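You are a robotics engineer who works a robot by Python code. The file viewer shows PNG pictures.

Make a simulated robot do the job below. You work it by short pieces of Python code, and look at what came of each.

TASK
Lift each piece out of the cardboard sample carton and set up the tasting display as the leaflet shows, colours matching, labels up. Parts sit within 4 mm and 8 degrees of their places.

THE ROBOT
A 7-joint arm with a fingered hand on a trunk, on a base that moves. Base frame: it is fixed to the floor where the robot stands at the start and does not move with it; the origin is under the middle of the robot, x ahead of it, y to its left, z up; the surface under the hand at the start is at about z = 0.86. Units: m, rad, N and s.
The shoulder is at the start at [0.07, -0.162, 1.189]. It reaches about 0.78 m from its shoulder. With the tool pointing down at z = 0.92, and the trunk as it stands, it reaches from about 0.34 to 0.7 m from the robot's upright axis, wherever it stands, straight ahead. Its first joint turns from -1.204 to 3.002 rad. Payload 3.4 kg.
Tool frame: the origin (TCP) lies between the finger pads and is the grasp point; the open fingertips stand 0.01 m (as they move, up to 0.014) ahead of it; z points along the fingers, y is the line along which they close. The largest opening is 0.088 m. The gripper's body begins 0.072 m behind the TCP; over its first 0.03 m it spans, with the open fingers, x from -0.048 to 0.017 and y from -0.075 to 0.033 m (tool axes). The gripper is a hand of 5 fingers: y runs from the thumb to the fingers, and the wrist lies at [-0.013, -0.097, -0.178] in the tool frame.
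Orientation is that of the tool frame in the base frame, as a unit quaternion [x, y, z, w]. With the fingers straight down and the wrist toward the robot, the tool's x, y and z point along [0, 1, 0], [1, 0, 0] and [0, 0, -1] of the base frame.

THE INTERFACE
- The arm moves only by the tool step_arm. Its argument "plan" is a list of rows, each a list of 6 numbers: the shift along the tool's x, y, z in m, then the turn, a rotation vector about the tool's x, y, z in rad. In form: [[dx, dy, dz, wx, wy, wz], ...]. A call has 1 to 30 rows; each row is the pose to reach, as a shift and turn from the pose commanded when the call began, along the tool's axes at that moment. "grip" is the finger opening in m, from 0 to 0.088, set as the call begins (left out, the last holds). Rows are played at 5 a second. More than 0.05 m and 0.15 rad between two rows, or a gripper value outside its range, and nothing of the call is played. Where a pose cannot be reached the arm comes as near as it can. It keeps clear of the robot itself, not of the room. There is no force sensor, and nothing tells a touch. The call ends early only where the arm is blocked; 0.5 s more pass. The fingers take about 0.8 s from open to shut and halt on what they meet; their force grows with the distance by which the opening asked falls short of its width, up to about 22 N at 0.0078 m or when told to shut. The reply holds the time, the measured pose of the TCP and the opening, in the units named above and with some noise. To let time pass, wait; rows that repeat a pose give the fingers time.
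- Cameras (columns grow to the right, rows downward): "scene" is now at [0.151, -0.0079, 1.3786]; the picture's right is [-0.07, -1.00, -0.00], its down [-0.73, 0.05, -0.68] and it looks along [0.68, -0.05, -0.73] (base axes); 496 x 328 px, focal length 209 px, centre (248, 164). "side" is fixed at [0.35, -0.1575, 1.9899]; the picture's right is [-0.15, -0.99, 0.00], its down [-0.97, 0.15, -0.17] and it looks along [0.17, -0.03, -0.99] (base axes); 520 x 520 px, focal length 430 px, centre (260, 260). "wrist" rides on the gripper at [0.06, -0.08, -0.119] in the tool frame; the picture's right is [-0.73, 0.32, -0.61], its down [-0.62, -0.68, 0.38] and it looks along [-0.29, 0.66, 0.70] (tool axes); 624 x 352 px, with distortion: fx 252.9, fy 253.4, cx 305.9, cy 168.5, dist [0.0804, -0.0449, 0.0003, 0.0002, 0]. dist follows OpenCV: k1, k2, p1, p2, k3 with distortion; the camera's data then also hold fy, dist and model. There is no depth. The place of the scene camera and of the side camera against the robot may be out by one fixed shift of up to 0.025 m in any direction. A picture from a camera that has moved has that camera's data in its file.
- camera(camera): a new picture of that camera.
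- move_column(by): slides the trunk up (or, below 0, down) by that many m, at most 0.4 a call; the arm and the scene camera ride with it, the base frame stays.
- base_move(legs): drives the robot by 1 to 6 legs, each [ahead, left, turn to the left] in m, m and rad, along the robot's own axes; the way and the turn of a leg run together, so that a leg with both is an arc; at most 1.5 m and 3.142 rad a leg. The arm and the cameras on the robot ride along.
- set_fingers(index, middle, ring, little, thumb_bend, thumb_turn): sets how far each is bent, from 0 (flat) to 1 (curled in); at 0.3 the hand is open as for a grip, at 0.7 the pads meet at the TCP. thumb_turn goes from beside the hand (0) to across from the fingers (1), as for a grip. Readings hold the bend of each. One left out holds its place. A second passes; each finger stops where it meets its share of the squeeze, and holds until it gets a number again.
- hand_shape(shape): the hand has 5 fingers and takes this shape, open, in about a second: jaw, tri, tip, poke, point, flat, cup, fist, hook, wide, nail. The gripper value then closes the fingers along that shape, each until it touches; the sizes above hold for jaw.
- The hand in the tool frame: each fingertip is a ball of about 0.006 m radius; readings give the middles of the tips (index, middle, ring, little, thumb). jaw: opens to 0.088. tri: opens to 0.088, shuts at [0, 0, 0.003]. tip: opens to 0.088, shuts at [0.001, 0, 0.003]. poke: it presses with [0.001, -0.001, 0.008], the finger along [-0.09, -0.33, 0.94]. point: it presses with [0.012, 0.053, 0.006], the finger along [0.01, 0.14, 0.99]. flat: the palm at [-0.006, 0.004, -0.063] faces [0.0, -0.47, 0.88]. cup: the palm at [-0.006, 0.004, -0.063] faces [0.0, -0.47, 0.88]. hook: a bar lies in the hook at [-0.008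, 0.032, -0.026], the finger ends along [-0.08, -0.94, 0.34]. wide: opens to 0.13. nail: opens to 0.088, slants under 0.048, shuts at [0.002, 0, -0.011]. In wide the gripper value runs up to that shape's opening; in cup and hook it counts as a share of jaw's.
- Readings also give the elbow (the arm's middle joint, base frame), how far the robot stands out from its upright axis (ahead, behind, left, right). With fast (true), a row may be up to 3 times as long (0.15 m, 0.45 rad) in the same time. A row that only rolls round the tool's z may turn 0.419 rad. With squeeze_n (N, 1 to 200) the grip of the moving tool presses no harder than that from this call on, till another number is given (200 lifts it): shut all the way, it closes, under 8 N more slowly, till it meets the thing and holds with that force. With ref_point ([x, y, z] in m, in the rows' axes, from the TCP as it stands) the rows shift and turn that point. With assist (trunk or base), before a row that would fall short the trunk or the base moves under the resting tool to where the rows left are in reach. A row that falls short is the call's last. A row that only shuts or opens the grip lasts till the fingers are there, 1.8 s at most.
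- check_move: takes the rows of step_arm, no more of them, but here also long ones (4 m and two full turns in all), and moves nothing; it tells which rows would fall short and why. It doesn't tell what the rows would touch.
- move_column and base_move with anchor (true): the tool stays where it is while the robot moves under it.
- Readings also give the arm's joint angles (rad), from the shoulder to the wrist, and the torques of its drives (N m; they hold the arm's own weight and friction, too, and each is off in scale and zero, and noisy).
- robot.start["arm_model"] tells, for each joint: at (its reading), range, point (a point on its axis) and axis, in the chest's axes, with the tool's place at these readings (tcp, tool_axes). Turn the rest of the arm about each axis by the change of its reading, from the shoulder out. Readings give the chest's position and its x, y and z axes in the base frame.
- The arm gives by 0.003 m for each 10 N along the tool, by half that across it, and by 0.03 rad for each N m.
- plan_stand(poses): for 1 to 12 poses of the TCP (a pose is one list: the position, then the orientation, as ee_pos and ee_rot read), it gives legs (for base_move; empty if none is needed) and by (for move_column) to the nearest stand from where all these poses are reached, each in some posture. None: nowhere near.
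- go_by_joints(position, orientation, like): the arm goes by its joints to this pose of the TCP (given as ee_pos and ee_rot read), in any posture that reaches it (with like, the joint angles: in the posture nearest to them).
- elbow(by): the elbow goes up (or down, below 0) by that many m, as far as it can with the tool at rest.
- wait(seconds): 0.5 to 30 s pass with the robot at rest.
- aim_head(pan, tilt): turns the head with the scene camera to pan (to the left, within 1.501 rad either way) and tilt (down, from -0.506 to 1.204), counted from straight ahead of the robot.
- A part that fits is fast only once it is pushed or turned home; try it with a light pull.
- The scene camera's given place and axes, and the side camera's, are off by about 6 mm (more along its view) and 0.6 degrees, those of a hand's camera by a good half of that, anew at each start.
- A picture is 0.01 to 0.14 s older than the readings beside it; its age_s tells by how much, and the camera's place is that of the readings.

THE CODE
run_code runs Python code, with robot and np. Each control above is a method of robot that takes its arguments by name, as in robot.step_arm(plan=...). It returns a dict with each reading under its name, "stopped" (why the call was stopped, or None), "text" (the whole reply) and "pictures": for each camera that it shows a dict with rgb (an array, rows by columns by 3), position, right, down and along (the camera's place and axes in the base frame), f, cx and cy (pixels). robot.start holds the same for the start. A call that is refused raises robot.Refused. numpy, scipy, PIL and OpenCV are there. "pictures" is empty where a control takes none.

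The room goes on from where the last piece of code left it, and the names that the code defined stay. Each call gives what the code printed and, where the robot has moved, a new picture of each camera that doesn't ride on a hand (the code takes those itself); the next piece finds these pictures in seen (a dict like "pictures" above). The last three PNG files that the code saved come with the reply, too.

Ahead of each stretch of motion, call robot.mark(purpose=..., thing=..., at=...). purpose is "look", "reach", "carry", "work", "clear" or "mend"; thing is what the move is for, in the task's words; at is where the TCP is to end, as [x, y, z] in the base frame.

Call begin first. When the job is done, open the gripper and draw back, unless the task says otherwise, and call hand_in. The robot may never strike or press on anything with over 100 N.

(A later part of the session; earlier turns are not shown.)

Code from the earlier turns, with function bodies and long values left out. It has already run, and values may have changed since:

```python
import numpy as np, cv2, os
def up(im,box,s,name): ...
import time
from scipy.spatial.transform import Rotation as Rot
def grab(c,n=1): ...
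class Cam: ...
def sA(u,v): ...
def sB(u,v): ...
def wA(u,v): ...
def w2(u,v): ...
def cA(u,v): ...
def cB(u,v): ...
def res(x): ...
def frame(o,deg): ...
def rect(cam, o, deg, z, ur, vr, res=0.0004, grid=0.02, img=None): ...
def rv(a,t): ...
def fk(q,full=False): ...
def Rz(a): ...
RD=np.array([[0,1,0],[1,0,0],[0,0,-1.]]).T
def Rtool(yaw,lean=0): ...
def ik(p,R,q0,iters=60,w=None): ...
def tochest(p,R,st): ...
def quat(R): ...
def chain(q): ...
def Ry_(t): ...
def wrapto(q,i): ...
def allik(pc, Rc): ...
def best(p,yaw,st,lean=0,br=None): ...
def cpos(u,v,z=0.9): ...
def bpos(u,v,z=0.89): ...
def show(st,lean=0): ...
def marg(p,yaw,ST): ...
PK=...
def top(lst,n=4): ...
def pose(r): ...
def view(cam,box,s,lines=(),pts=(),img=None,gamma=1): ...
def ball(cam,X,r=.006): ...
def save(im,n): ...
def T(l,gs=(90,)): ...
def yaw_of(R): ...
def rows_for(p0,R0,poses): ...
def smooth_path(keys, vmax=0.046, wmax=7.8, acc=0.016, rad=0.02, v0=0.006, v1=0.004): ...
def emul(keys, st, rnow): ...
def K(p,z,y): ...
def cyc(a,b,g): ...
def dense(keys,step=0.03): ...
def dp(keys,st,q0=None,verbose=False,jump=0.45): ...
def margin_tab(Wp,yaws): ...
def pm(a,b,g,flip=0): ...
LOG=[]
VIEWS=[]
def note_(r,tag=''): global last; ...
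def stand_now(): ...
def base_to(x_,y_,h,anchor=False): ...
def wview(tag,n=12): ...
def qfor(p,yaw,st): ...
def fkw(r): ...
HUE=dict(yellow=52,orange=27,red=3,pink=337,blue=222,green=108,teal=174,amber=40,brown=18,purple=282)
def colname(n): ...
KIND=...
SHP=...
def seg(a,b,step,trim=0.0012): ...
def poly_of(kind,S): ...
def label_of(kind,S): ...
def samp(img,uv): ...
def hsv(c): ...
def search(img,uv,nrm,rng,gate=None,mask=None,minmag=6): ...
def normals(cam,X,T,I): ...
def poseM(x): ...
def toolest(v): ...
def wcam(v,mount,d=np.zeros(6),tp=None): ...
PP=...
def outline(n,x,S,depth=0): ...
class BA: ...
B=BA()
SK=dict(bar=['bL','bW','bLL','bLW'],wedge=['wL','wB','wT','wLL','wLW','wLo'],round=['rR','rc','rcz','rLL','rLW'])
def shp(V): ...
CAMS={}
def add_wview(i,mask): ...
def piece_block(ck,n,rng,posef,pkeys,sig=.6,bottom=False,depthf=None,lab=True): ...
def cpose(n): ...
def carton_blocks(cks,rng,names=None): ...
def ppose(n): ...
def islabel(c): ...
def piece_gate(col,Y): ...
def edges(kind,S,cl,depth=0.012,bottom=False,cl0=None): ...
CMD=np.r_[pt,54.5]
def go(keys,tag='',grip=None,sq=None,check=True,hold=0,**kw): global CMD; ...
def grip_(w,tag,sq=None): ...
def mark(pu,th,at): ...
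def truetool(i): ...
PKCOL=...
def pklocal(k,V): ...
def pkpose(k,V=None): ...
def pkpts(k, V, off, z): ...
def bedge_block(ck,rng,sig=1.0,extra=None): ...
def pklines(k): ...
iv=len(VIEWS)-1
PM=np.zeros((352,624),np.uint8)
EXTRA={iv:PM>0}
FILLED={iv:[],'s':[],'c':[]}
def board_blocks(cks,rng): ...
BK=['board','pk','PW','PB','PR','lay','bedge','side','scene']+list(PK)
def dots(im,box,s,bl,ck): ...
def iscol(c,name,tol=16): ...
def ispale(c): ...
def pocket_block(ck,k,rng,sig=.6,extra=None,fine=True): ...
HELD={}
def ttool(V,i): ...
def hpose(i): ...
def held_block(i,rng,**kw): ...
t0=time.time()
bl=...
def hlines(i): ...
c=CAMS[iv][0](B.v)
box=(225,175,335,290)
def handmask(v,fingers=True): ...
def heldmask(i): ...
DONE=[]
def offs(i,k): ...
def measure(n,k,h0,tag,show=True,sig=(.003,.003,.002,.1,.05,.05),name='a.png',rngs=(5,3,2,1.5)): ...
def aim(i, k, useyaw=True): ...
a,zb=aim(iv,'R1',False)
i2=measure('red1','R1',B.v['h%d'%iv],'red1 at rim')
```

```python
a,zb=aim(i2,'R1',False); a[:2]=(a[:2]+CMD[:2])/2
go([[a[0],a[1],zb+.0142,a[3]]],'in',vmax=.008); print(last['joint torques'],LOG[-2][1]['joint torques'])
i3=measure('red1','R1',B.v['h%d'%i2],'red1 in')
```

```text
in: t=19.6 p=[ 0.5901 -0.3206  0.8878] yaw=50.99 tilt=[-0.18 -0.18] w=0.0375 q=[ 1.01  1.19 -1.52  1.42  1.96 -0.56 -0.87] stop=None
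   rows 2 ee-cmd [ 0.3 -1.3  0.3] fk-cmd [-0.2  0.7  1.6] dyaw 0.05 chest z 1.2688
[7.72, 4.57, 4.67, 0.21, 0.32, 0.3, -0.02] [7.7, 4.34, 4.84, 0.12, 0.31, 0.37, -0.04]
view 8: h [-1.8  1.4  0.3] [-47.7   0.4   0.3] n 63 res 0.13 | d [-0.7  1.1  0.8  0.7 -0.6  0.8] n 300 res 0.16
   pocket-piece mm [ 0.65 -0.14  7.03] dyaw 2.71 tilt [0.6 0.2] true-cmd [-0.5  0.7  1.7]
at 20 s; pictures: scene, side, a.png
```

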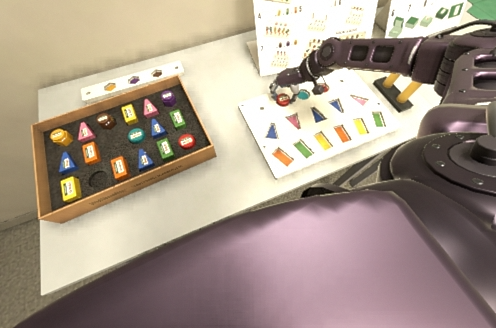

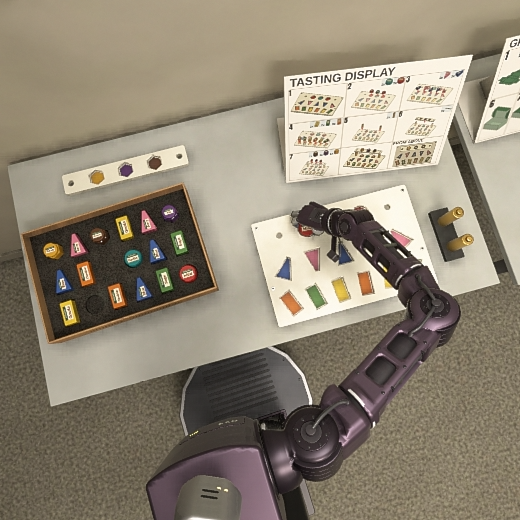

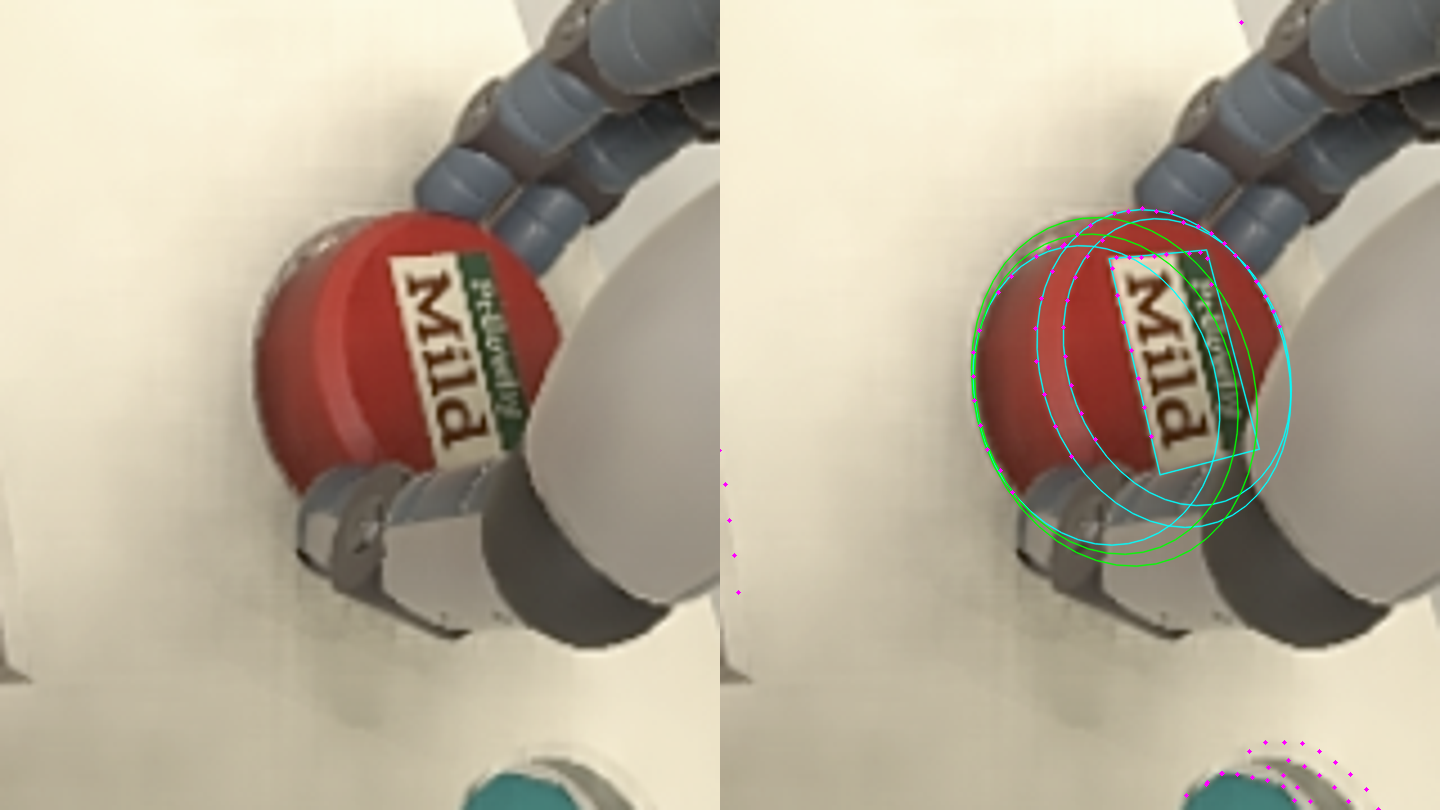

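```python
SEAT={}
def seated(n,k,tag,name='a.png',show=True):
    # after letting go: fit the piece on the board
    v=wview(tag); i=len(VIEWS)-1; v['cmd']=CMD.copy(); add_wview(i,handmask(v,False)); j=max(HELD); hp,hR=hpose(j)(B.v); kind=KIND[colname(n)]
    HELD[i]=n; h0=B.v['h%d'%j].copy(); h0[2]-=.001; B.add('h%d'%i,h0,(.002,.002,.003,.06,.03,.03)); DONE.append(k); FILLED[i]=list(DONE)
    for rng in (4,2,1.5):
        bl=[piece_block(i,n,rng,hpose(i),['h%d'%i],depthf=lambda V:.011)]
        for it in range(2): B.step(bl,['h%d'%i],c=max(1,rng/2))
    EXTRA[i]=heldmask(i)|handmask(v)
    for rng in (3,1.5):
        bb=board_blocks([i],rng)
        for it in range(2): rr=B.step(bb,['d%d'%i],c=max(1,rng/2))
    bot,t,dy,tilt=offs(i,k); hp,hR=hpose(i)(B.v); SEAT[k]=(n,hp,hR)
    print(f'   seated {n} in {k}: top-pocket mm',np.round((hp-t[:3])*1e3,2),'dyaw',round(dy,2),'tilt',np.round(tilt,1),'n',len(bl[0][0].ob))
    if show:
        c=CAMS[i][0](B.v); box=(200,140,360,320)
        save(np.concatenate([view(c,box,4,gamma=.75),dots(view(c,box,4,hlines(i)+[(l,(0,255,0)) for l in pklines(k)[:2]],gamma=.75),box,4,bl+bb,i)],1),name)
    HELD.pop(i); return i
GONE=['red1']; CVIEWS={0:list(PP),1:list(PP),2:list(PP),3:list(PP),'s':list(PP)}
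def locate(n,name='b.png',show=True):
    v=wview('hover '+n); i=len(VIEWS)-1; v['cmd']=CMD.copy(); add_wview(i,handmask(v)); names=[m for m in PP if m not in GONE]; CVIEWS[i]=names
    d=B.prior['d%d'%i]; B.prior['d%d'%i]=(d[0],np.array([.0015,.0015,.001]+[.002]*3))
    for rng in (4,2,1.5):
        bl=carton_blocks([i],rng,names)
        for it in range(2): rr=B.step(bl,['d%d'%i]+([n] if rng<4 and n in PP else []),c=max(1,rng/2))
    B.prior['d%d'%i]=d; off=ttool(B.v,i)[0]-CMD[:3]
    print(f'view {i}:',n,np.round(ppose(n)[:3],4),round(np.degrees(ppose(n)[3]),1),'d',np.round(B.v['d%d'%i]*1e3,1),'true-cmd',np.round(off*1e3,1),'n',[(b[0].n,len(b[0].ob)) for b in bl],'res',np.round(np.median(np.abs(np.concatenate(rr))),2))
    if show:
        c=CAMS[i][0](B.v); box=(170,110,390,340)
        save(dots(view(c,box,4,sum([outline(m,ppose(m),shp(B.v)) for m in names if np.linalg.norm(B.v[m][:2]-ppose(n)[:2])<.11],[]),gamma=.75),box,4,bl,i),name)
    return i,off
mark('clear','red round piece',CMD[:3])
grip_(.058,'open')
seated('red1','R1','red1 seated')
x_=ppose('teal'); mark('reach','teal round piece',[x_[0],x_[1],.903])
go([[CMD[0],CMD[1],.962,CMD[3]],[x_[0],x_[1],.962,54.5],[x_[0],x_[1],.925,54.5]],'hover',rad=.02)
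i,off=locate('teal')
```

```text
open: t=21.1 p=[ 0.5903 -0.3207  0.8873] yaw=50.99 tilt=[-0.08 -0.22] w=0.057 q=[ 1.    1.19 -1.52  1.42  1.97 -0.56 -0.87] stop=None
   tips [[6.8, 35.3, 3.3], [-7.0, 34.9, 2.8], [-0.4, -36.4, 1.8]] [0.44, 0.43, 0.96, 0.97, 0.45, 0.99]
   seated red1 in R1: top-pocket mm [ 0.12  0.51 12.04] dyaw 3.4 tilt [-0.1  0.8] n 58
hover: t=24.7 p=[0.5751 0.1349 0.9249] yaw=54.25 tilt=[-0.14 -0.07] w=0.057 q=[ 1.21  0.18 -1.61  1.35  0.91 -0.82  0.56] stop=None
   rows 15 ee-cmd [ 1.3  0.5 -0.1] fk-cmd [ 1.9 -0.2  0.1] dyaw -0.19 chest z 1.2677
view 10: teal [0.5743 0.1344 0.903 ] 9.4 d [-0.3 -0.1  0.6  2.9  0.1  1.6] true-cmd [1.3 0.3 0.7] n [('pink1', 8), ('yellow2', 10), ('blue1', 52), ('orange2', 89), ('teal', 77), ('blue2', 54), ('orange1', 90), ('blue3', 47)] res 0.33
at 25 s; pictures: scene, side, a.png, b.png
```

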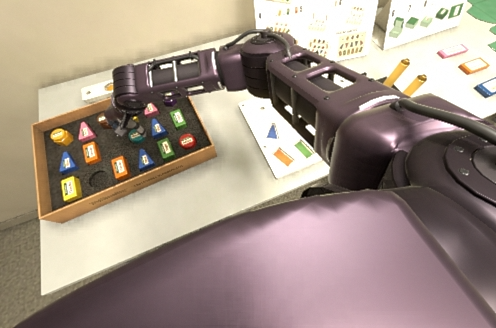

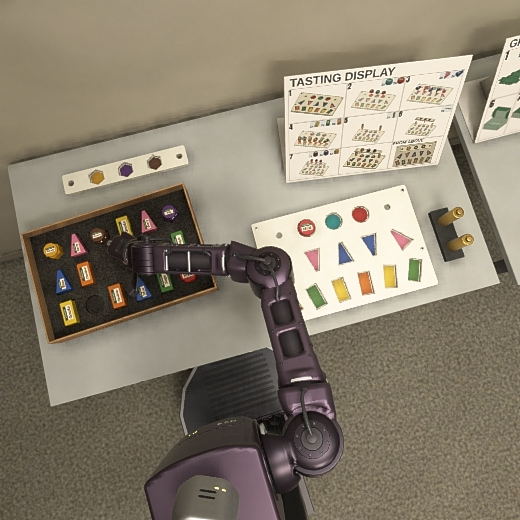

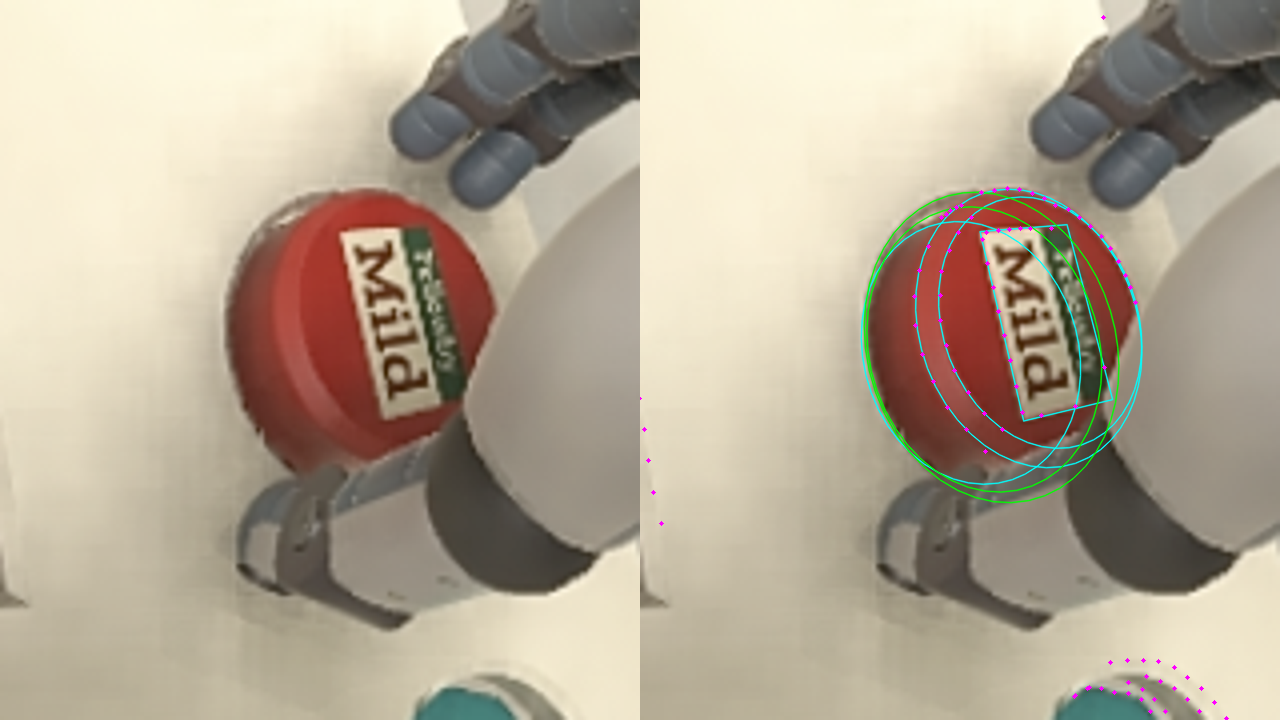

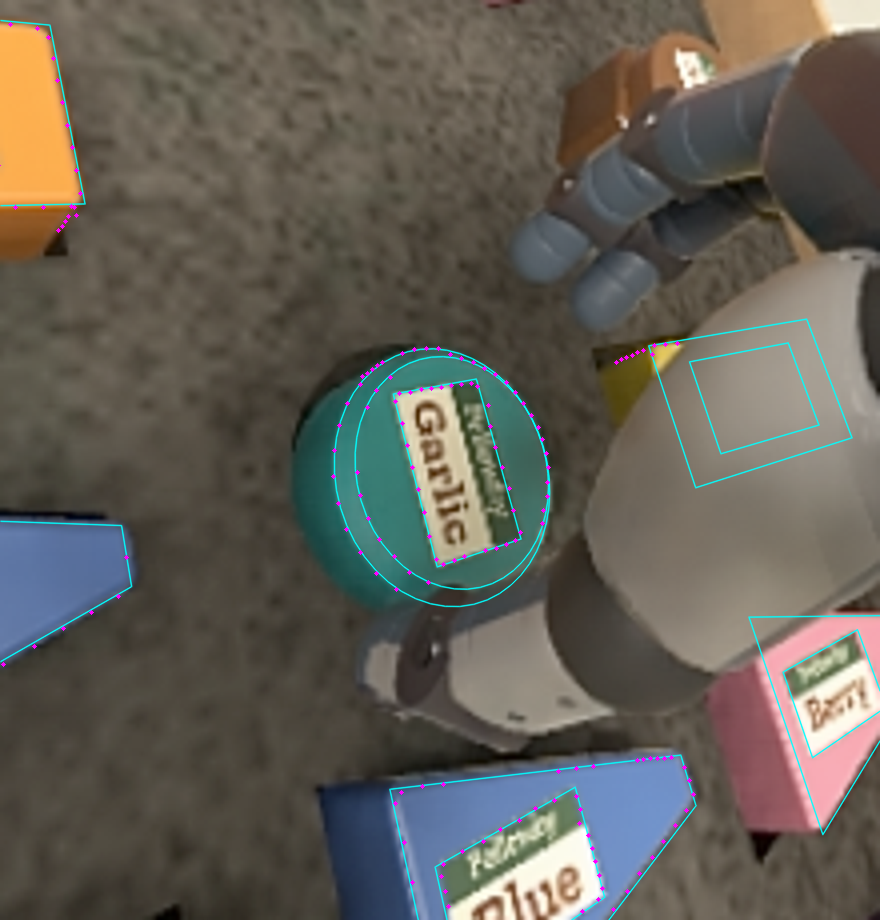

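```python
BVIEWS=[6,7,'s']
def refine(cv=None,bv=None,it=2,rng=1.5):
    t0=time.time(); bl=[]
    for ck in (cv or CVIEWS): bl+=carton_blocks([ck],rng,CVIEWS[ck])
    bv=bv or BVIEWS; bl+=board_blocks(bv,rng)
    for i in bv:
        if i in HELD and KIND[colname(HELD[i])]!='jar': bl.append(held_block(i,rng))
    bl=[b for b in bl if b]; free={k for b in bl for k in b[1]}
    for _ in range(it): rr=B.step(bl,free)
    print('refine',round(time.time()-t0),'s res',np.round(np.median(np.abs(np.concatenate(rr))),3),'mount',np.round(B.v['mount']*1e3,1),'board',B.v['board'])
refine(rng=2)
for k in ['Sround','Sbar','Swedge','zround','zbar','zwedge','pk','PW','PR','lay']: print(k,B.v[k])
def grasp(n,i,dyaw,zt,loc=(0,0),sq=10):
    x_=ppose(n); tp,tR=ttool(B.v,i); off=tp-VIEWS[i]['cmd'][:3]; yo=(yaw_of(tR)-VIEWS[i]['cmd'][3]+180)%360-180
    yaw=np.degrees(x_[3])+dyaw-yo if KIND[colname(n)]!='round' else CMD[3]
    t=np.r_[x_[:2]+(Rz(x_[3])@[loc[0],loc[1],0])[:2],zt]-off
    go([np.r_[t+[0,0,min(.014,(CMD[2]-t[2])*.6)],yaw],np.r_[t,yaw]],'down',vmax=.02,rad=.005)
    print('   dtorque',np.round(np.array(last['joint torques'])-LOG[-2][1]['joint torques'],2))
    grip_(0,'shut',sq)
grasp('teal',i,45,.9037)
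assert .033<last['gripper_width']<.043
GONE.append('teal'); t=pkpose('R2')
mark('carry','teal round piece',t[:3]+[0,0,.014])
go([[CMD[0],CMD[1],.965,CMD[3]],[t[0]+.002,t[1],.965,52],[t[0]+.002,t[1],.908,52]],'carry',rad=.022)
i=measure('teal','R2',[-.001,.001,0,np.radians(-45),0,0],'teal over R2')
```

```text
refine 11 s res 0.2 mount [ 4.  -2.5 -1.6 -2.9 -4.3  2. ] board [ 0.4981 -0.4044  0.8747  0.1054]
Sround [0.0216 0.0023 0.0026 0.0282 0.0176]
Sbar [0.0575 0.0295 0.036  0.0197]
Swedge [ 0.0547  0.0379  0.0076  0.0265  0.0149 -0.0096]
zround [0.9031]
zbar [0.9048]
zwedge [0.9051]
pk [0.0018 0.0025 0.0102 0.002 ]
PW [0.0578 0.042  0.0092]
PR [0.0229]
lay [ 0.0984  0.0745  0.0111  0.0777 -0.0806  0.0668  0.1557  0.5262  0.147 ]
down: t=25.7 p=[0.5734 0.1335 0.9039] yaw=54.25 tilt=[-0.14 -0.07] w=0.057 q=[ 1.17  0.18 -1.62  1.31  0.88 -0.78  0.56] stop=None
   rows 2 ee-cmd [ 0.2 -0.1  0.7] fk-cmd [ 2.3 -1.8  0.5] dyaw -0.26 chest z 1.2677
   dtorque [ 0.1  -0.06 -0.17  0.    0.04 -0.05  0.01]
shut: t=27.2 p=[0.5735 0.1335 0.9037] yaw=54.25 tilt=[-0.14 -0.07] w=0.0388 q=[ 1.17  0.18 -1.61  1.31  0.88 -0.78  0.56] stop=None
   tips [[7.2, 25.3, 2.6], [-7.4, 27.4, 3.5], [1.0, -24.5, 2.1]] [0.53, 0.52, 0.98, 0.99, 0.52, 1.0]
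carry: t=31.0 p=[ 0.5981 -0.3946  0.9082] yaw=52.19 tilt=[ 0.11 -0.04] w=0.0389 q=[ 1.01  1.23 -1.46  1.18  2.24 -0.76 -1.23] stop=None
   rows 17 ee-cmd [-0.  -0.5  0.2] fk-cmd [-0.3 -0.1  0.4] dyaw 0.1 chest z 1.271
view 11: h [-0.5  0.5 -0.5] [-46.1  -0.8   0.1] n 56 res 0.13 | d [-0.2  0.6 -0.1  2.3  0.7  1.4] n 373 res 0.21
   pocket-piece mm [ -0.99  -0.14 -11.03] dyaw -0.14 tilt [-0.6  0.5] true-cmd [-0.5  0.5  0.3]
at 31 s; pictures: scene, side, a.png
```

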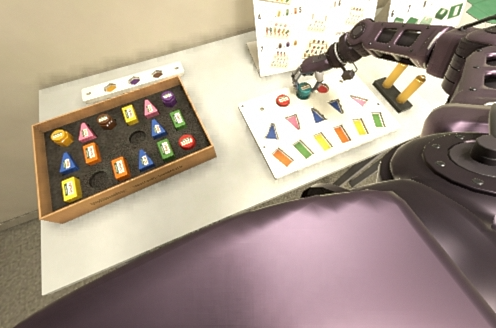

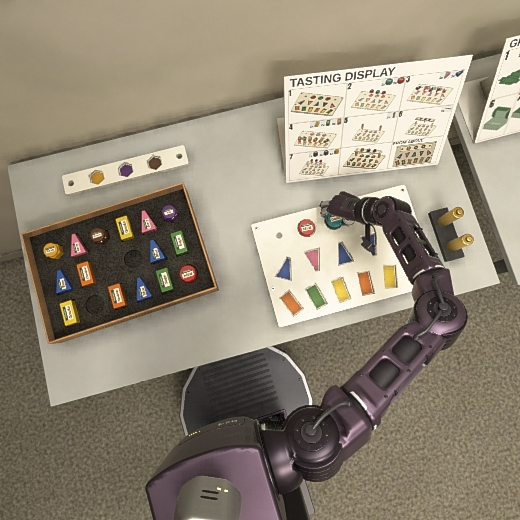

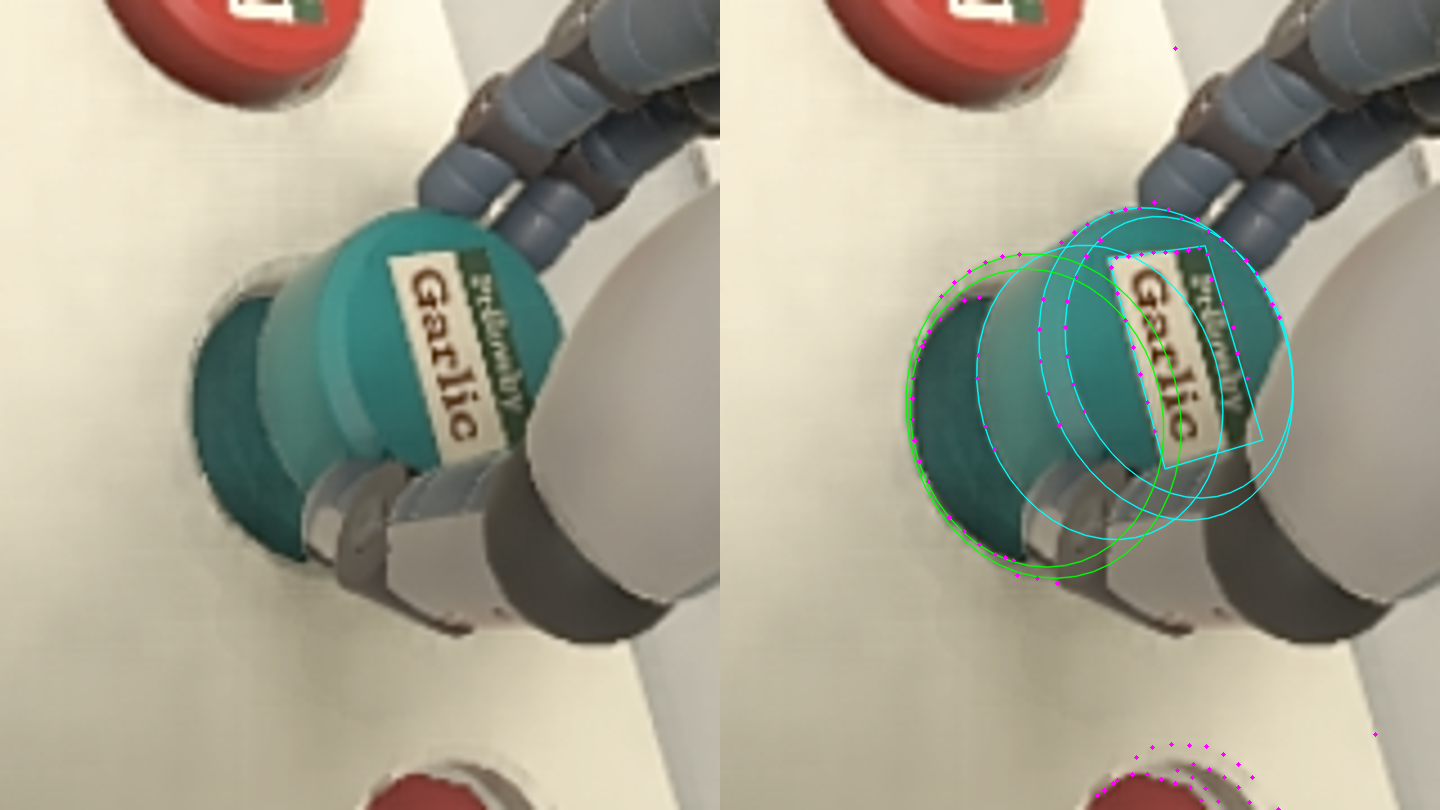

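```python
def insert(i,k,useyaw=True,depth=.0093,tipz=.0138):
    a,zb=aim(i,k,useyaw); zt=max(zb+tipz,a[2]-depth)
    go([a+[0,0,.002,0],[a[0],a[1],zt,a[3]]],'in',vmax=.009,rad=.003,v0=.005,v1=.003)
    dt=np.array(last['joint torques'])-LOG[-2][1]['joint torques']; print('   dtorque',np.round(dt,2),'planned depth',round((a[2]-zt)*1e3,1))
    j=measure(HELD[i],k,B.v['h%d'%i],HELD[i]+' in',show=False,rngs=(2,1.5)); bot,t,dy,tilt=offs(j,k)
    assert t[2]-bot[2]>min(.0055,a[2]-zt-.0015) and np.abs(dt[:4]).max()<2.0,'not in'
    return j
BVIEWS.append(i); insert(i,'R2',False)
mark('clear','teal round piece',CMD[:3]); grip_(.058,'open'); seated('teal','R2','teal seated')
x_=ppose('red2'); mark('reach','red round piece',[x_[0],x_[1],.903])
go([[CMD[0],CMD[1],.962,CMD[3]],[x_[0],x_[1],.962,39.5],[x_[0],x_[1],.925,39.5]],'hover',rad=.02)
i,off=locate('red2')
```

```text
in: t=32.1 p=[ 0.5983 -0.3943  0.8876] yaw=52.08 tilt=[ 0.11 -0.04] w=0.0376 q=[ 0.96  1.19 -1.44  1.13  2.27 -0.74 -1.29] stop=None
   rows 3 ee-cmd [ 1.2 -0.  -0.6] fk-cmd [0.8 0.8 0.4] dyaw 0.12 chest z 1.271
   dtorque [-0.14 -0.19 -0.04 -0.37  0.2  -0.16 -0.04] planned depth 8.8
view 12: h [-1.3  0.3 -0.7] [-45.9   0.2   0.1] n 55 res 0.12 | d [-1.   0.8  0.6  2.8  0.6  1.8] n 313 res 0.24
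   pocket-piece mm [ 0.31 -0.28  9.21] dyaw -0.27 tilt [ 0.1 -0.1] true-cmd [-0.2  1.2  0.1]
open: t=33.4 p=[ 0.5983 -0.3942  0.8878] yaw=52.08 tilt=[ 0.11 -0.04] w=0.0585 q=[ 0.96  1.19 -1.44  1.13  2.27 -0.74 -1.29] stop=None
   tips [[8.6, 33.8, 3.8], [-7.3, 34.9, 4.1], [0.1, -35.9, 2.6]] [0.44, 0.43, 0.97, 0.97, 0.43, 0.99]
   seated teal in R2: top-pocket mm [-0.08  0.51 11.9 ] dyaw -0.08 tilt [-0.5  0.7] n 60
hover: t=36.7 p=[0.5141 0.0044 0.9271] yaw=39.59 tilt=[-0.15 -0.05] w=0.0582 q=[ 1.08  0.6  -1.57  1.98  0.55 -1.09  1.02] stop=None
   rows 14 ee-cmd [1.4 2.7 2.1] fk-cmd [2.2 2.9 0.5] dyaw 0.08 chest z 1.2691
view 14: red2 [0.5128 0.0017 0.9031] 10.0 d [-0.8  0.2  0.6  1.  -0.3  0.8] true-cmd [0.7 3.1 1.6] n [('yellow2', 85), ('pink2', 12), ('blue2', 84), ('orange1', 38), ('blue3', 81), ('green1', 40), ('red2', 56)] res 0.27
at 37 s; pictures: scene, side, a.png, b.png
```

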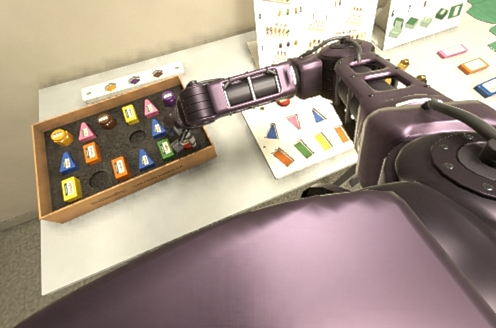

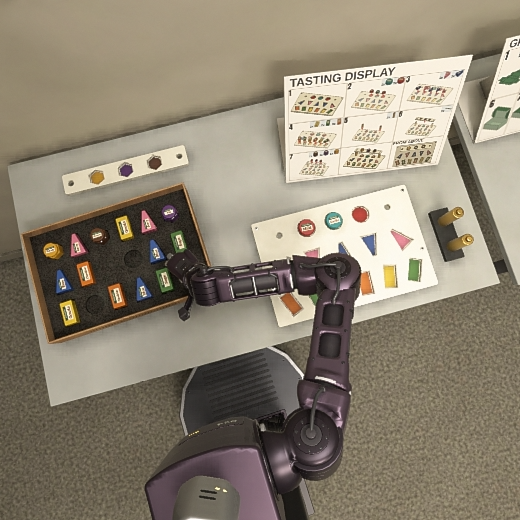

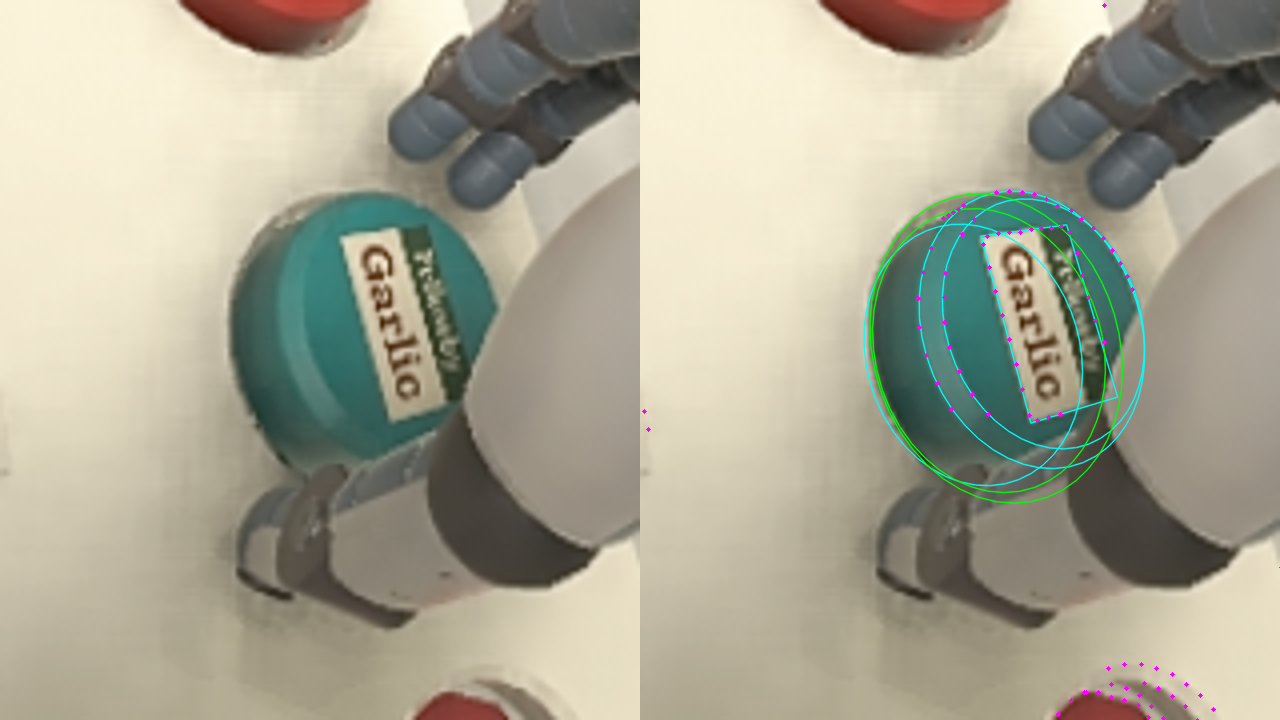

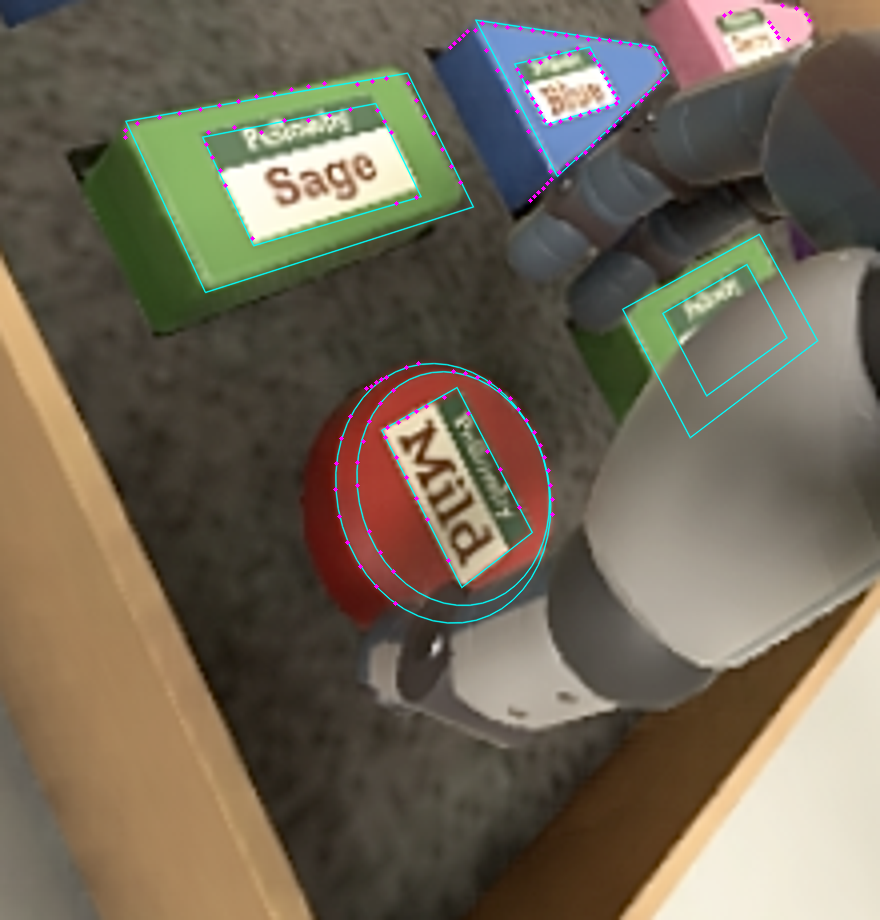

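```python
HUE['green']=98
grasp('red2',i,30,.9037)
assert .033<last['gripper_width']<.043
GONE.append('red2'); t=pkpose('R3')
mark('carry','red round piece',t[:3]+[0,0,.014])
go([[CMD[0],CMD[1],.965,CMD[3]],[t[0]+.001,t[1],.965,36],[t[0]+.001,t[1],.908,36]],'carry',rad=.022)
i=measure('red2','R3',[-.001,.001,0,np.radians(-30),0,0],'red2 over R3'); BVIEWS.append(i)
```

```text
down: t=37.8 p=[ 0.5125 -0.0016  0.9031] yaw=39.59 tilt=[-0.1   0.05] w=0.0582 q=[ 1.03  0.6  -1.58  1.94  0.49 -1.05  1.02] stop=None
   rows 3 ee-cmd [ 0.5 -0.2  1. ] fk-cmd [0.5 1.6 1. ] dyaw 0.11 chest z 1.269
   dtorque [-0.98  0.58 -0.75  0.31  0.27 -0.12  0.02]
shut: t=39.1 p=[ 0.5128 -0.0017  0.9026] yaw=39.59 tilt=[-0.15 -0.05] w=0.0386 q=[ 1.03  0.6  -1.58  1.94  0.49 -1.04  1.02] stop=None
   tips [[6.3, 23.9, 3.0], [-6.6, 26.4, 3.2], [-0.2, -25.8, 2.4]] [0.53, 0.52, 0.97, 0.97, 0.52, 1.0]
carry: t=42.7 p=[ 0.6028 -0.4677  0.9078] yaw=35.90 tilt=[-0.1 -0.2] w=0.0364 q=[ 1.02  1.26 -1.5   1.04  2.34 -0.7  -1.17] stop=None
   rows 16 ee-cmd [-2.   0.5 -0.2] fk-cmd [-1.3  2.7  1.9] dyaw 0.05 chest z 1.2685
view 15: h [-1.  -0.7 -0.1] [-29.5  -1.5  -0.3] n 54 res 0.16 | d [-0.9  0.7 -0.1  3.3  0.6  3.2] n 287 res 0.22
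   pocket-piece mm [  1.34  -0.75 -11.51] dyaw -0.7 tilt [-0.9  1.1] true-cmd [-2.4  2.3  0.5]
at 43 s; pictures: scene, side, a.png
```

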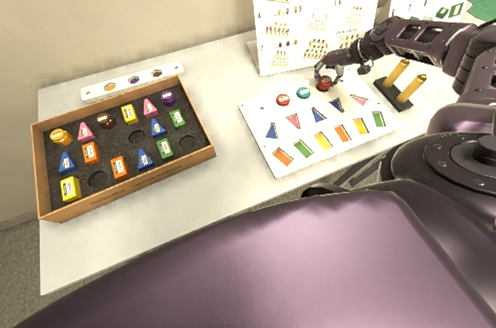

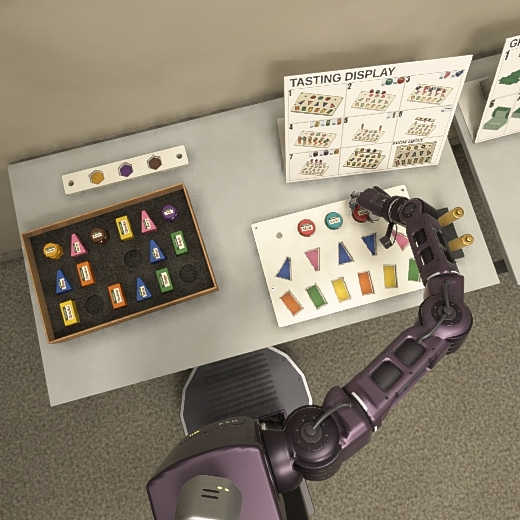

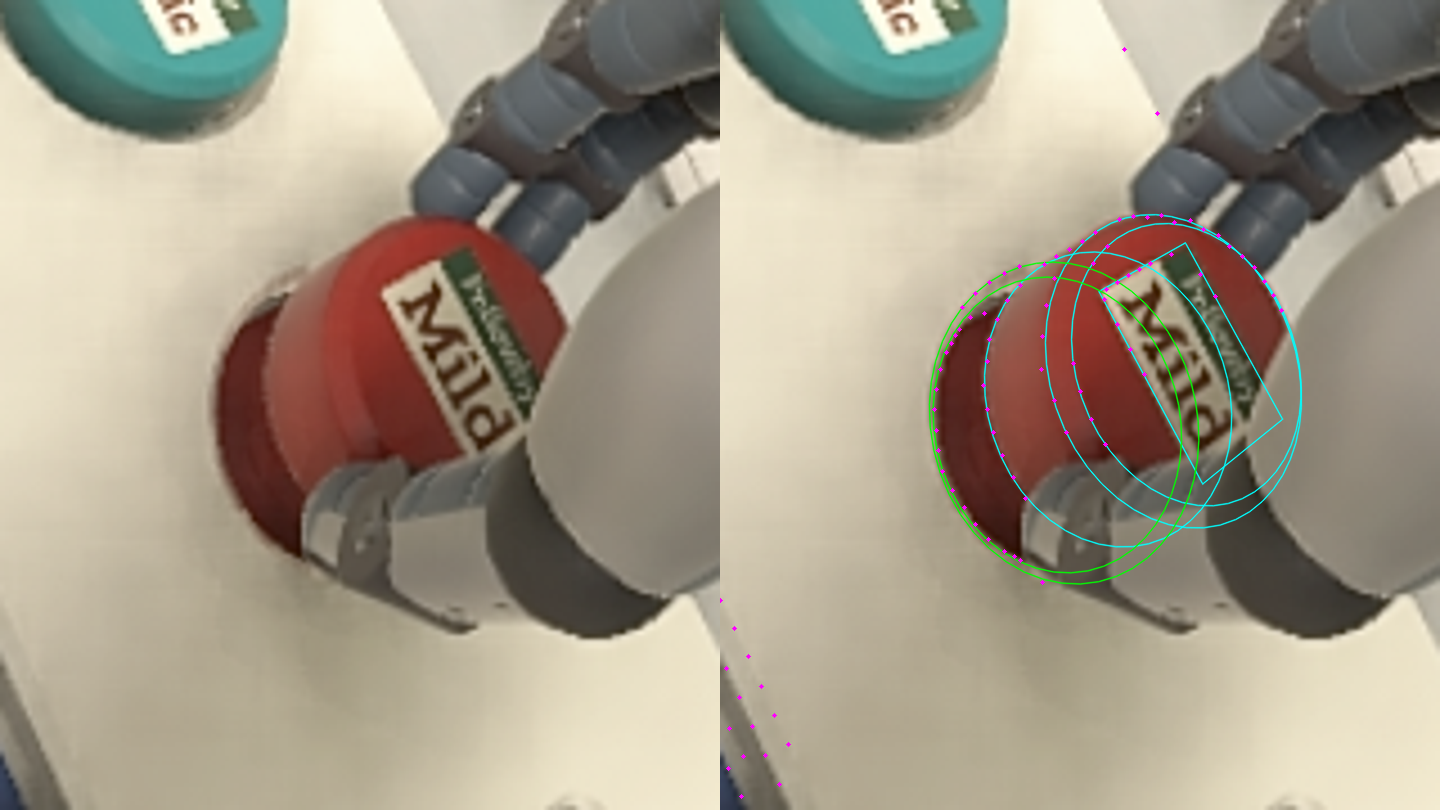

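```python
insert(i,'R3',False)
mark('clear','red round piece',CMD[:3]); grip_(.054,'open'); seated('red2','R3','red2 seated')
WLOC=(-.006,0)
def gpt(n,loc): x_=ppose(n); return x_[:2]+(Rz(x_[3])@[loc[0],loc[1],0])[:2],np.degrees(x_[3])
g_,y_=gpt('blue3',WLOC); mark('reach','blue wedge',[g_[0],g_[1],.904])
go([[CMD[0],CMD[1],.962,CMD[3]],[g_[0],g_[1],.962,y_+90],[g_[0],g_[1],.932,y_+90]],'hover',rad=.02)
i,off=locate('blue3')
```

```text
in: t=43.6 p=[ 0.6053 -0.469   0.8906] yaw=36.00 tilt=[-0.16 -0.31] w=0.0366 q=[ 0.96  1.21 -1.48  0.95  2.39 -0.7  -1.24] stop=None
   rows 3 ee-cmd [-0.9 -0.1  2.5] fk-cmd [-2.8  1.9  2.6] dyaw 0.1 chest z 1.2683
   dtorque [-0.67  0.31 -0.11 -1.54 -0.06  0.27 -0.11] planned depth 8.4
view 16: h [-1.3  0.2  0.2] [-30.4  -5.6  -1.1] n 50 res 0.14 | d [-0.4  0.8  0.3  3.  -0.   2.4] n 222 res 0.2
   pocket-piece mm [-0.7   0.83  5.98] dyaw 0.08 tilt [-4.  4.] true-cmd [-2.   2.   2.5]
open: t=44.9 p=[ 0.6064 -0.4682  0.8887] yaw=36.00 tilt=[0.   0.26] w=0.0559 q=[ 0.96  1.21 -1.46  0.94  2.4  -0.71 -1.26] stop=None
   tips [[7.2, 33.1, 3.6], [-6.5, 32.9, 3.2], [-0.4, -33.0, 2.9]] [0.45, 0.46, 0.95, 0.97, 0.44, 0.99]
   seated red2 in R3: top-pocket mm [-0.1   0.13 11.37] dyaw 0.29 tilt [-0.7  1.4] n 53
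hover: t=49.1 p=[0.4875 0.1196 0.9305] yaw=98.95 tilt=[ 0.12 -0.11] w=0.0562 q=[ 1.24  0.27 -1.66  1.51  1.5  -0.78 -0.42] stop=None
   rows 18 ee-cmd [-0.2  0.2 -1.5] fk-cmd [-2.2 -1.  -2.2] dyaw 0.01 chest z 1.268
view 18: blue3 [0.4937 0.1202 0.9051] 9.2 d [0.1 1.5 1.2 0.9 1.5 0.8] true-cmd [-0.8  1.4 -0.7] n [('yellow2', 55), ('blue2', 11), ('yellow1', 79), ('orange1', 40), ('blue3', 62), ('green1', 49)] res 0.36
at 49 s; pictures: scene, side, a.png, b.png
```

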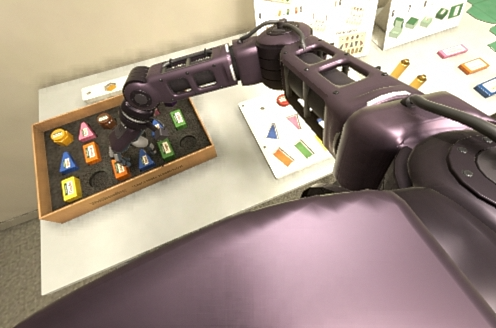

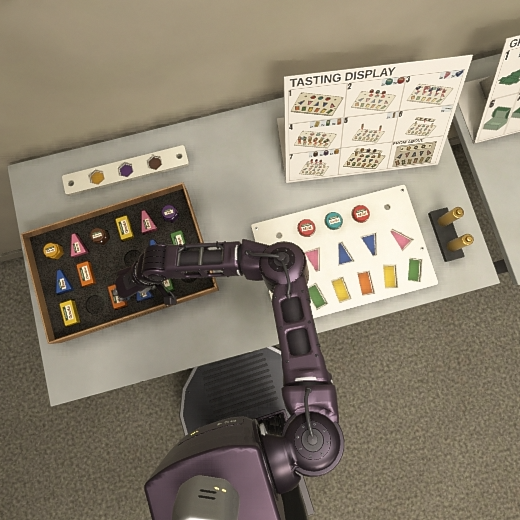

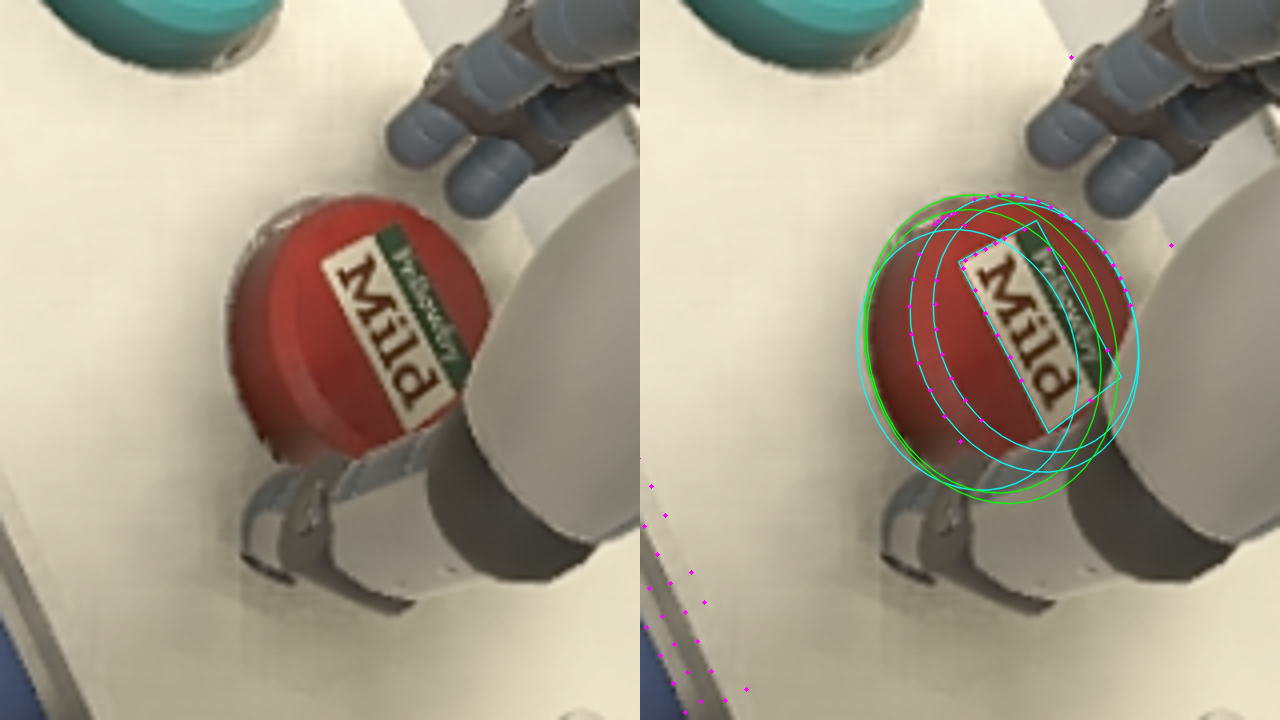

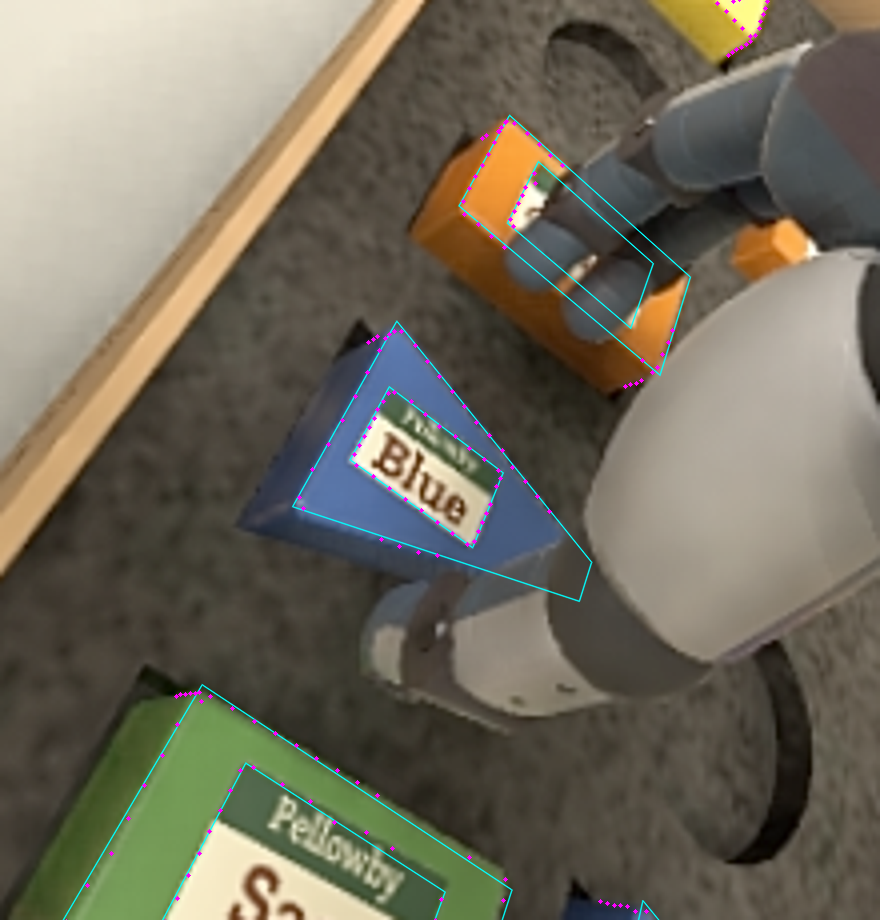

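```python
SK['bar']=['bL','bW','bLL','bLW','bbev']; SK['wedge']=['wL','wB','wT','wLL','wLW','wLo','wbev']
B.add('Sbar',np.r_[B.v['Sbar'][:4],.0005],[.002]*4+[.0005]); B.add('Swedge',np.r_[B.v['Swedge'][:6],.0005],[.002]*6+[.0005]); SHP['bbev']=SHP['wbev']=.0005
def edges(kind,S,cl,depth=0.012,bottom=False,cl0=None):
    cl0=cl if cl0 is None else cl0; P_=[];T_=[];I_=[];Y=[]
    def add(pt,ref,ty):
        P_.append(pt[0]);T_.append(pt[1]);I_.append(np.broadcast_to(ref,pt[0].shape)); Y.append(np.full(len(pt[0]),ty))
    a0=np.arctan2(cl0[1],cl0[0]); m=2 if np.linalg.norm(cl0)<.22 else 1
    def arc(r,z,t0,t1,n,ty,ref):
        n*=m; t=a0+np.radians(np.linspace(t0,t1,n)); add((np.stack([r*np.cos(t),r*np.sin(t),np.full(n,z)],1),np.stack([-np.sin(t),np.cos(t),np.zeros(n)],1)),ref,ty)
    lb=label_of(kind,S)
    for i in range(4): add(seg(np.r_[lb[i],0],np.r_[lb[(i+1)%4],0],8*m),np.r_[lb.mean(0),0],2)
    if kind in('bar','wedge'):
        pg=poly_of(kind,S); n=len(pg); bv=S[kind[0]+'bev']; fr=[]; pg0=poly_of(kind,SHP)
        for i in range(n):
            a,b=pg[i],pg[(i+1)%n]; e=(b-a)/np.linalg.norm(b-a); nn=np.array([e[1],-e[0]]); e0=pg0[(i+1)%n]-pg0[i]; fr.append((cl0[:2]-pg0[i])@np.array([e0[1],-e0[0]])>0)
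            k=m*((16,10,16,10)[i] if not(kind=='wedge' and i==3) else 2)
            add(seg(np.r_[a-nn*bv,-bv],np.r_[b-nn*bv,-bv],k,.0025),np.zeros(3),1 if fr[-1] else 0)
            if bottom and fr[-1]: add(seg(np.r_[a-nn*bv,-depth+bv],np.r_[b-nn*bv,-depth+bv],k,.0025),np.array([0,0,-depth/2]),3)
        for i in range(n):
            if fr[i]!=fr[i-1]:
                a=pg[i]*(1-.0002/np.linalg.norm(pg[i])); add(seg(np.r_[a,-.0015],np.r_[a,-depth+.001*bottom],6*m),np.array([0,0,-depth/2]),0)
    elif kind=='round':
        R_,c_,cz=S['rR'],S['rc'],S['rcz']
        el=np.arctan2(cl0[2],np.hypot(cl0[0],cl0[1])); k=np.tan(el)
        lim=180 if k>=1 else np.degrees(np.arccos(-k))
        arc(R_,-cz,88,min(lim,180)-3,14,0,np.array([0,0,-cz])); arc(R_,-cz,-88,-min(lim,180)+3,14,0,np.array([0,0,-cz]))
        if lim<172: arc(R_-c_,0,lim+4,356-lim,8,0,np.zeros(3))
        arc(R_-c_,0,-70,70,14,1,np.zeros(3)); arc(R_,-cz,-60,60,12,1,np.zeros(3))
        d=np.hypot(cl[0],cl[1]); a1=np.arctan2(cl[1],cl[0])
        for sg in (1,-1):
            t=a1+sg*np.arccos(min(R_/d,1)); a=R_*np.array([np.cos(t),np.sin(t)]); add(seg(np.r_[a,-cz],np.r_[a,-depth+(cz if bottom else 0)],5*m),np.array([0,0,-depth/2]),0)
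        if bottom: arc(R_,-depth+cz,-65,65,16,3,np.array([0,0,-depth/2]))
    return np.concatenate(P_),np.concatenate(T_),np.concatenate(I_),np.concatenate(Y)
def piece_gate(col,Y):
    def gate(i,o):
        ci,co=iscol(i,col,18),iscol(o,col,18); y=Y[:,None]
        return np.where((y==0)|(y==3),ci&~(co&(o.max(-1)>.85*i.max(-1))),np.where(y==1,ci&co,co&islabel(i)&(~ci|(col=='green'))))
    return gate
def islabel(c):
    h=hsv(c); white=(h[...,1]<.36)&(h[...,2]>.4); grn=(h[...,0]>70)&(h[...,0]<175)&(h[...,2]<.6); return white|grn
refine(rng=2,it=2); refine(it=2)
for k in ['Sround','Sbar','Swedge','zround','zbar','zwedge','pk','PW','PB','PR','lay','bedge']+['d%d'%j for j in list(CVIEWS)+BVIEWS if j!='s']: print(k,B.v[k]*1e3)
c=CAMS[i][0](B.v); bl=carton_blocks([i],1.5,CVIEWS[i]); box=(215,175,330,275)
save(np.concatenate([view(c,box,6,gamma=.75),dots(view(c,box,6,outline('blue3',ppose('blue3'),shp(B.v),.016),gamma=.75),box,6,bl,i)],1),'a.png')
box=(120,130,400,352); save(dots(view(c,box,4,sum([outline(m,ppose(m),shp(B.v),.016) for m in ('green1','orange1','blue2')],[]),gamma=.75),box,4,bl,i),'b.png')
```

```text
refine 15 s res 0.199 mount [ 3.1 -2.7 -2.  -3.6 -3.9  0.7] board [ 0.4993 -0.4054  0.8746  0.1058]
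refine 16 s res 0.185 mount [ 3.  -2.7 -1.9 -3.7 -3.9  0.7] board [ 0.4994 -0.4054  0.8745  0.1058]
Sround [21.7072  2.3855  2.636  28.1117 17.6636]
Sbar [57.4316 29.2707 35.9516 19.8058  0.1583]
Swedge [54.6109 37.079   7.3081 26.2262 14.9176 -9.2886 -0.0544]
zround [903.0563]
zbar [904.4941]
zwedge [904.4761]
pk [1.9598 2.0908 9.8851 1.9606]
PW [57.7856 42.4493  9.4291]
PB [60.3728 31.183 ]
PR [22.9295]
lay [ 98.4002  74.7271  10.777   77.7653 -80.6871  66.8441 155.7186 524.3177 147.    ]
bedge [ 146.0123 -132.392   213.8881]
d0 [ 0.1256 -0.5416 -0.5423 -1.6908  1.3697 -0.3836]
d1 [-0.1739 -0.2007  0.3332 -0.5289 -0.0628 -0.4098]
d2 [-0.0477 -0.2487 -0.3712 -0.8201 -0.5072 -0.4815]
d3 [-0.4368  0.0698 -0.1396 -0.0448 -0.4157 -0.1203]
d10 [ 0.0071 -0.1101  0.134   0.4419  0.0675  0.0448]
d14 [-0.2415 -0.0915 -0.0444  1.4706  0.267   0.7581]
d18 [ 0.0445  0.7026  0.6355  0.6224  0.6485 -0.1219]
d6 [ 0.1484 -0.0599 -0.4993  0.3327  0.0207 -0.0721]
d7 [0.0501 0.0529 0.3752 0.2357 0.1046 0.1052]
d11 [ 0.1036  0.2005 -0.0109 -0.1387 -0.0087 -0.0444]
d15 [-0.5837  0.2833  0.158   0.3567  0.378   0.6241]
at 49 s; pictures: a.png, b.png
```

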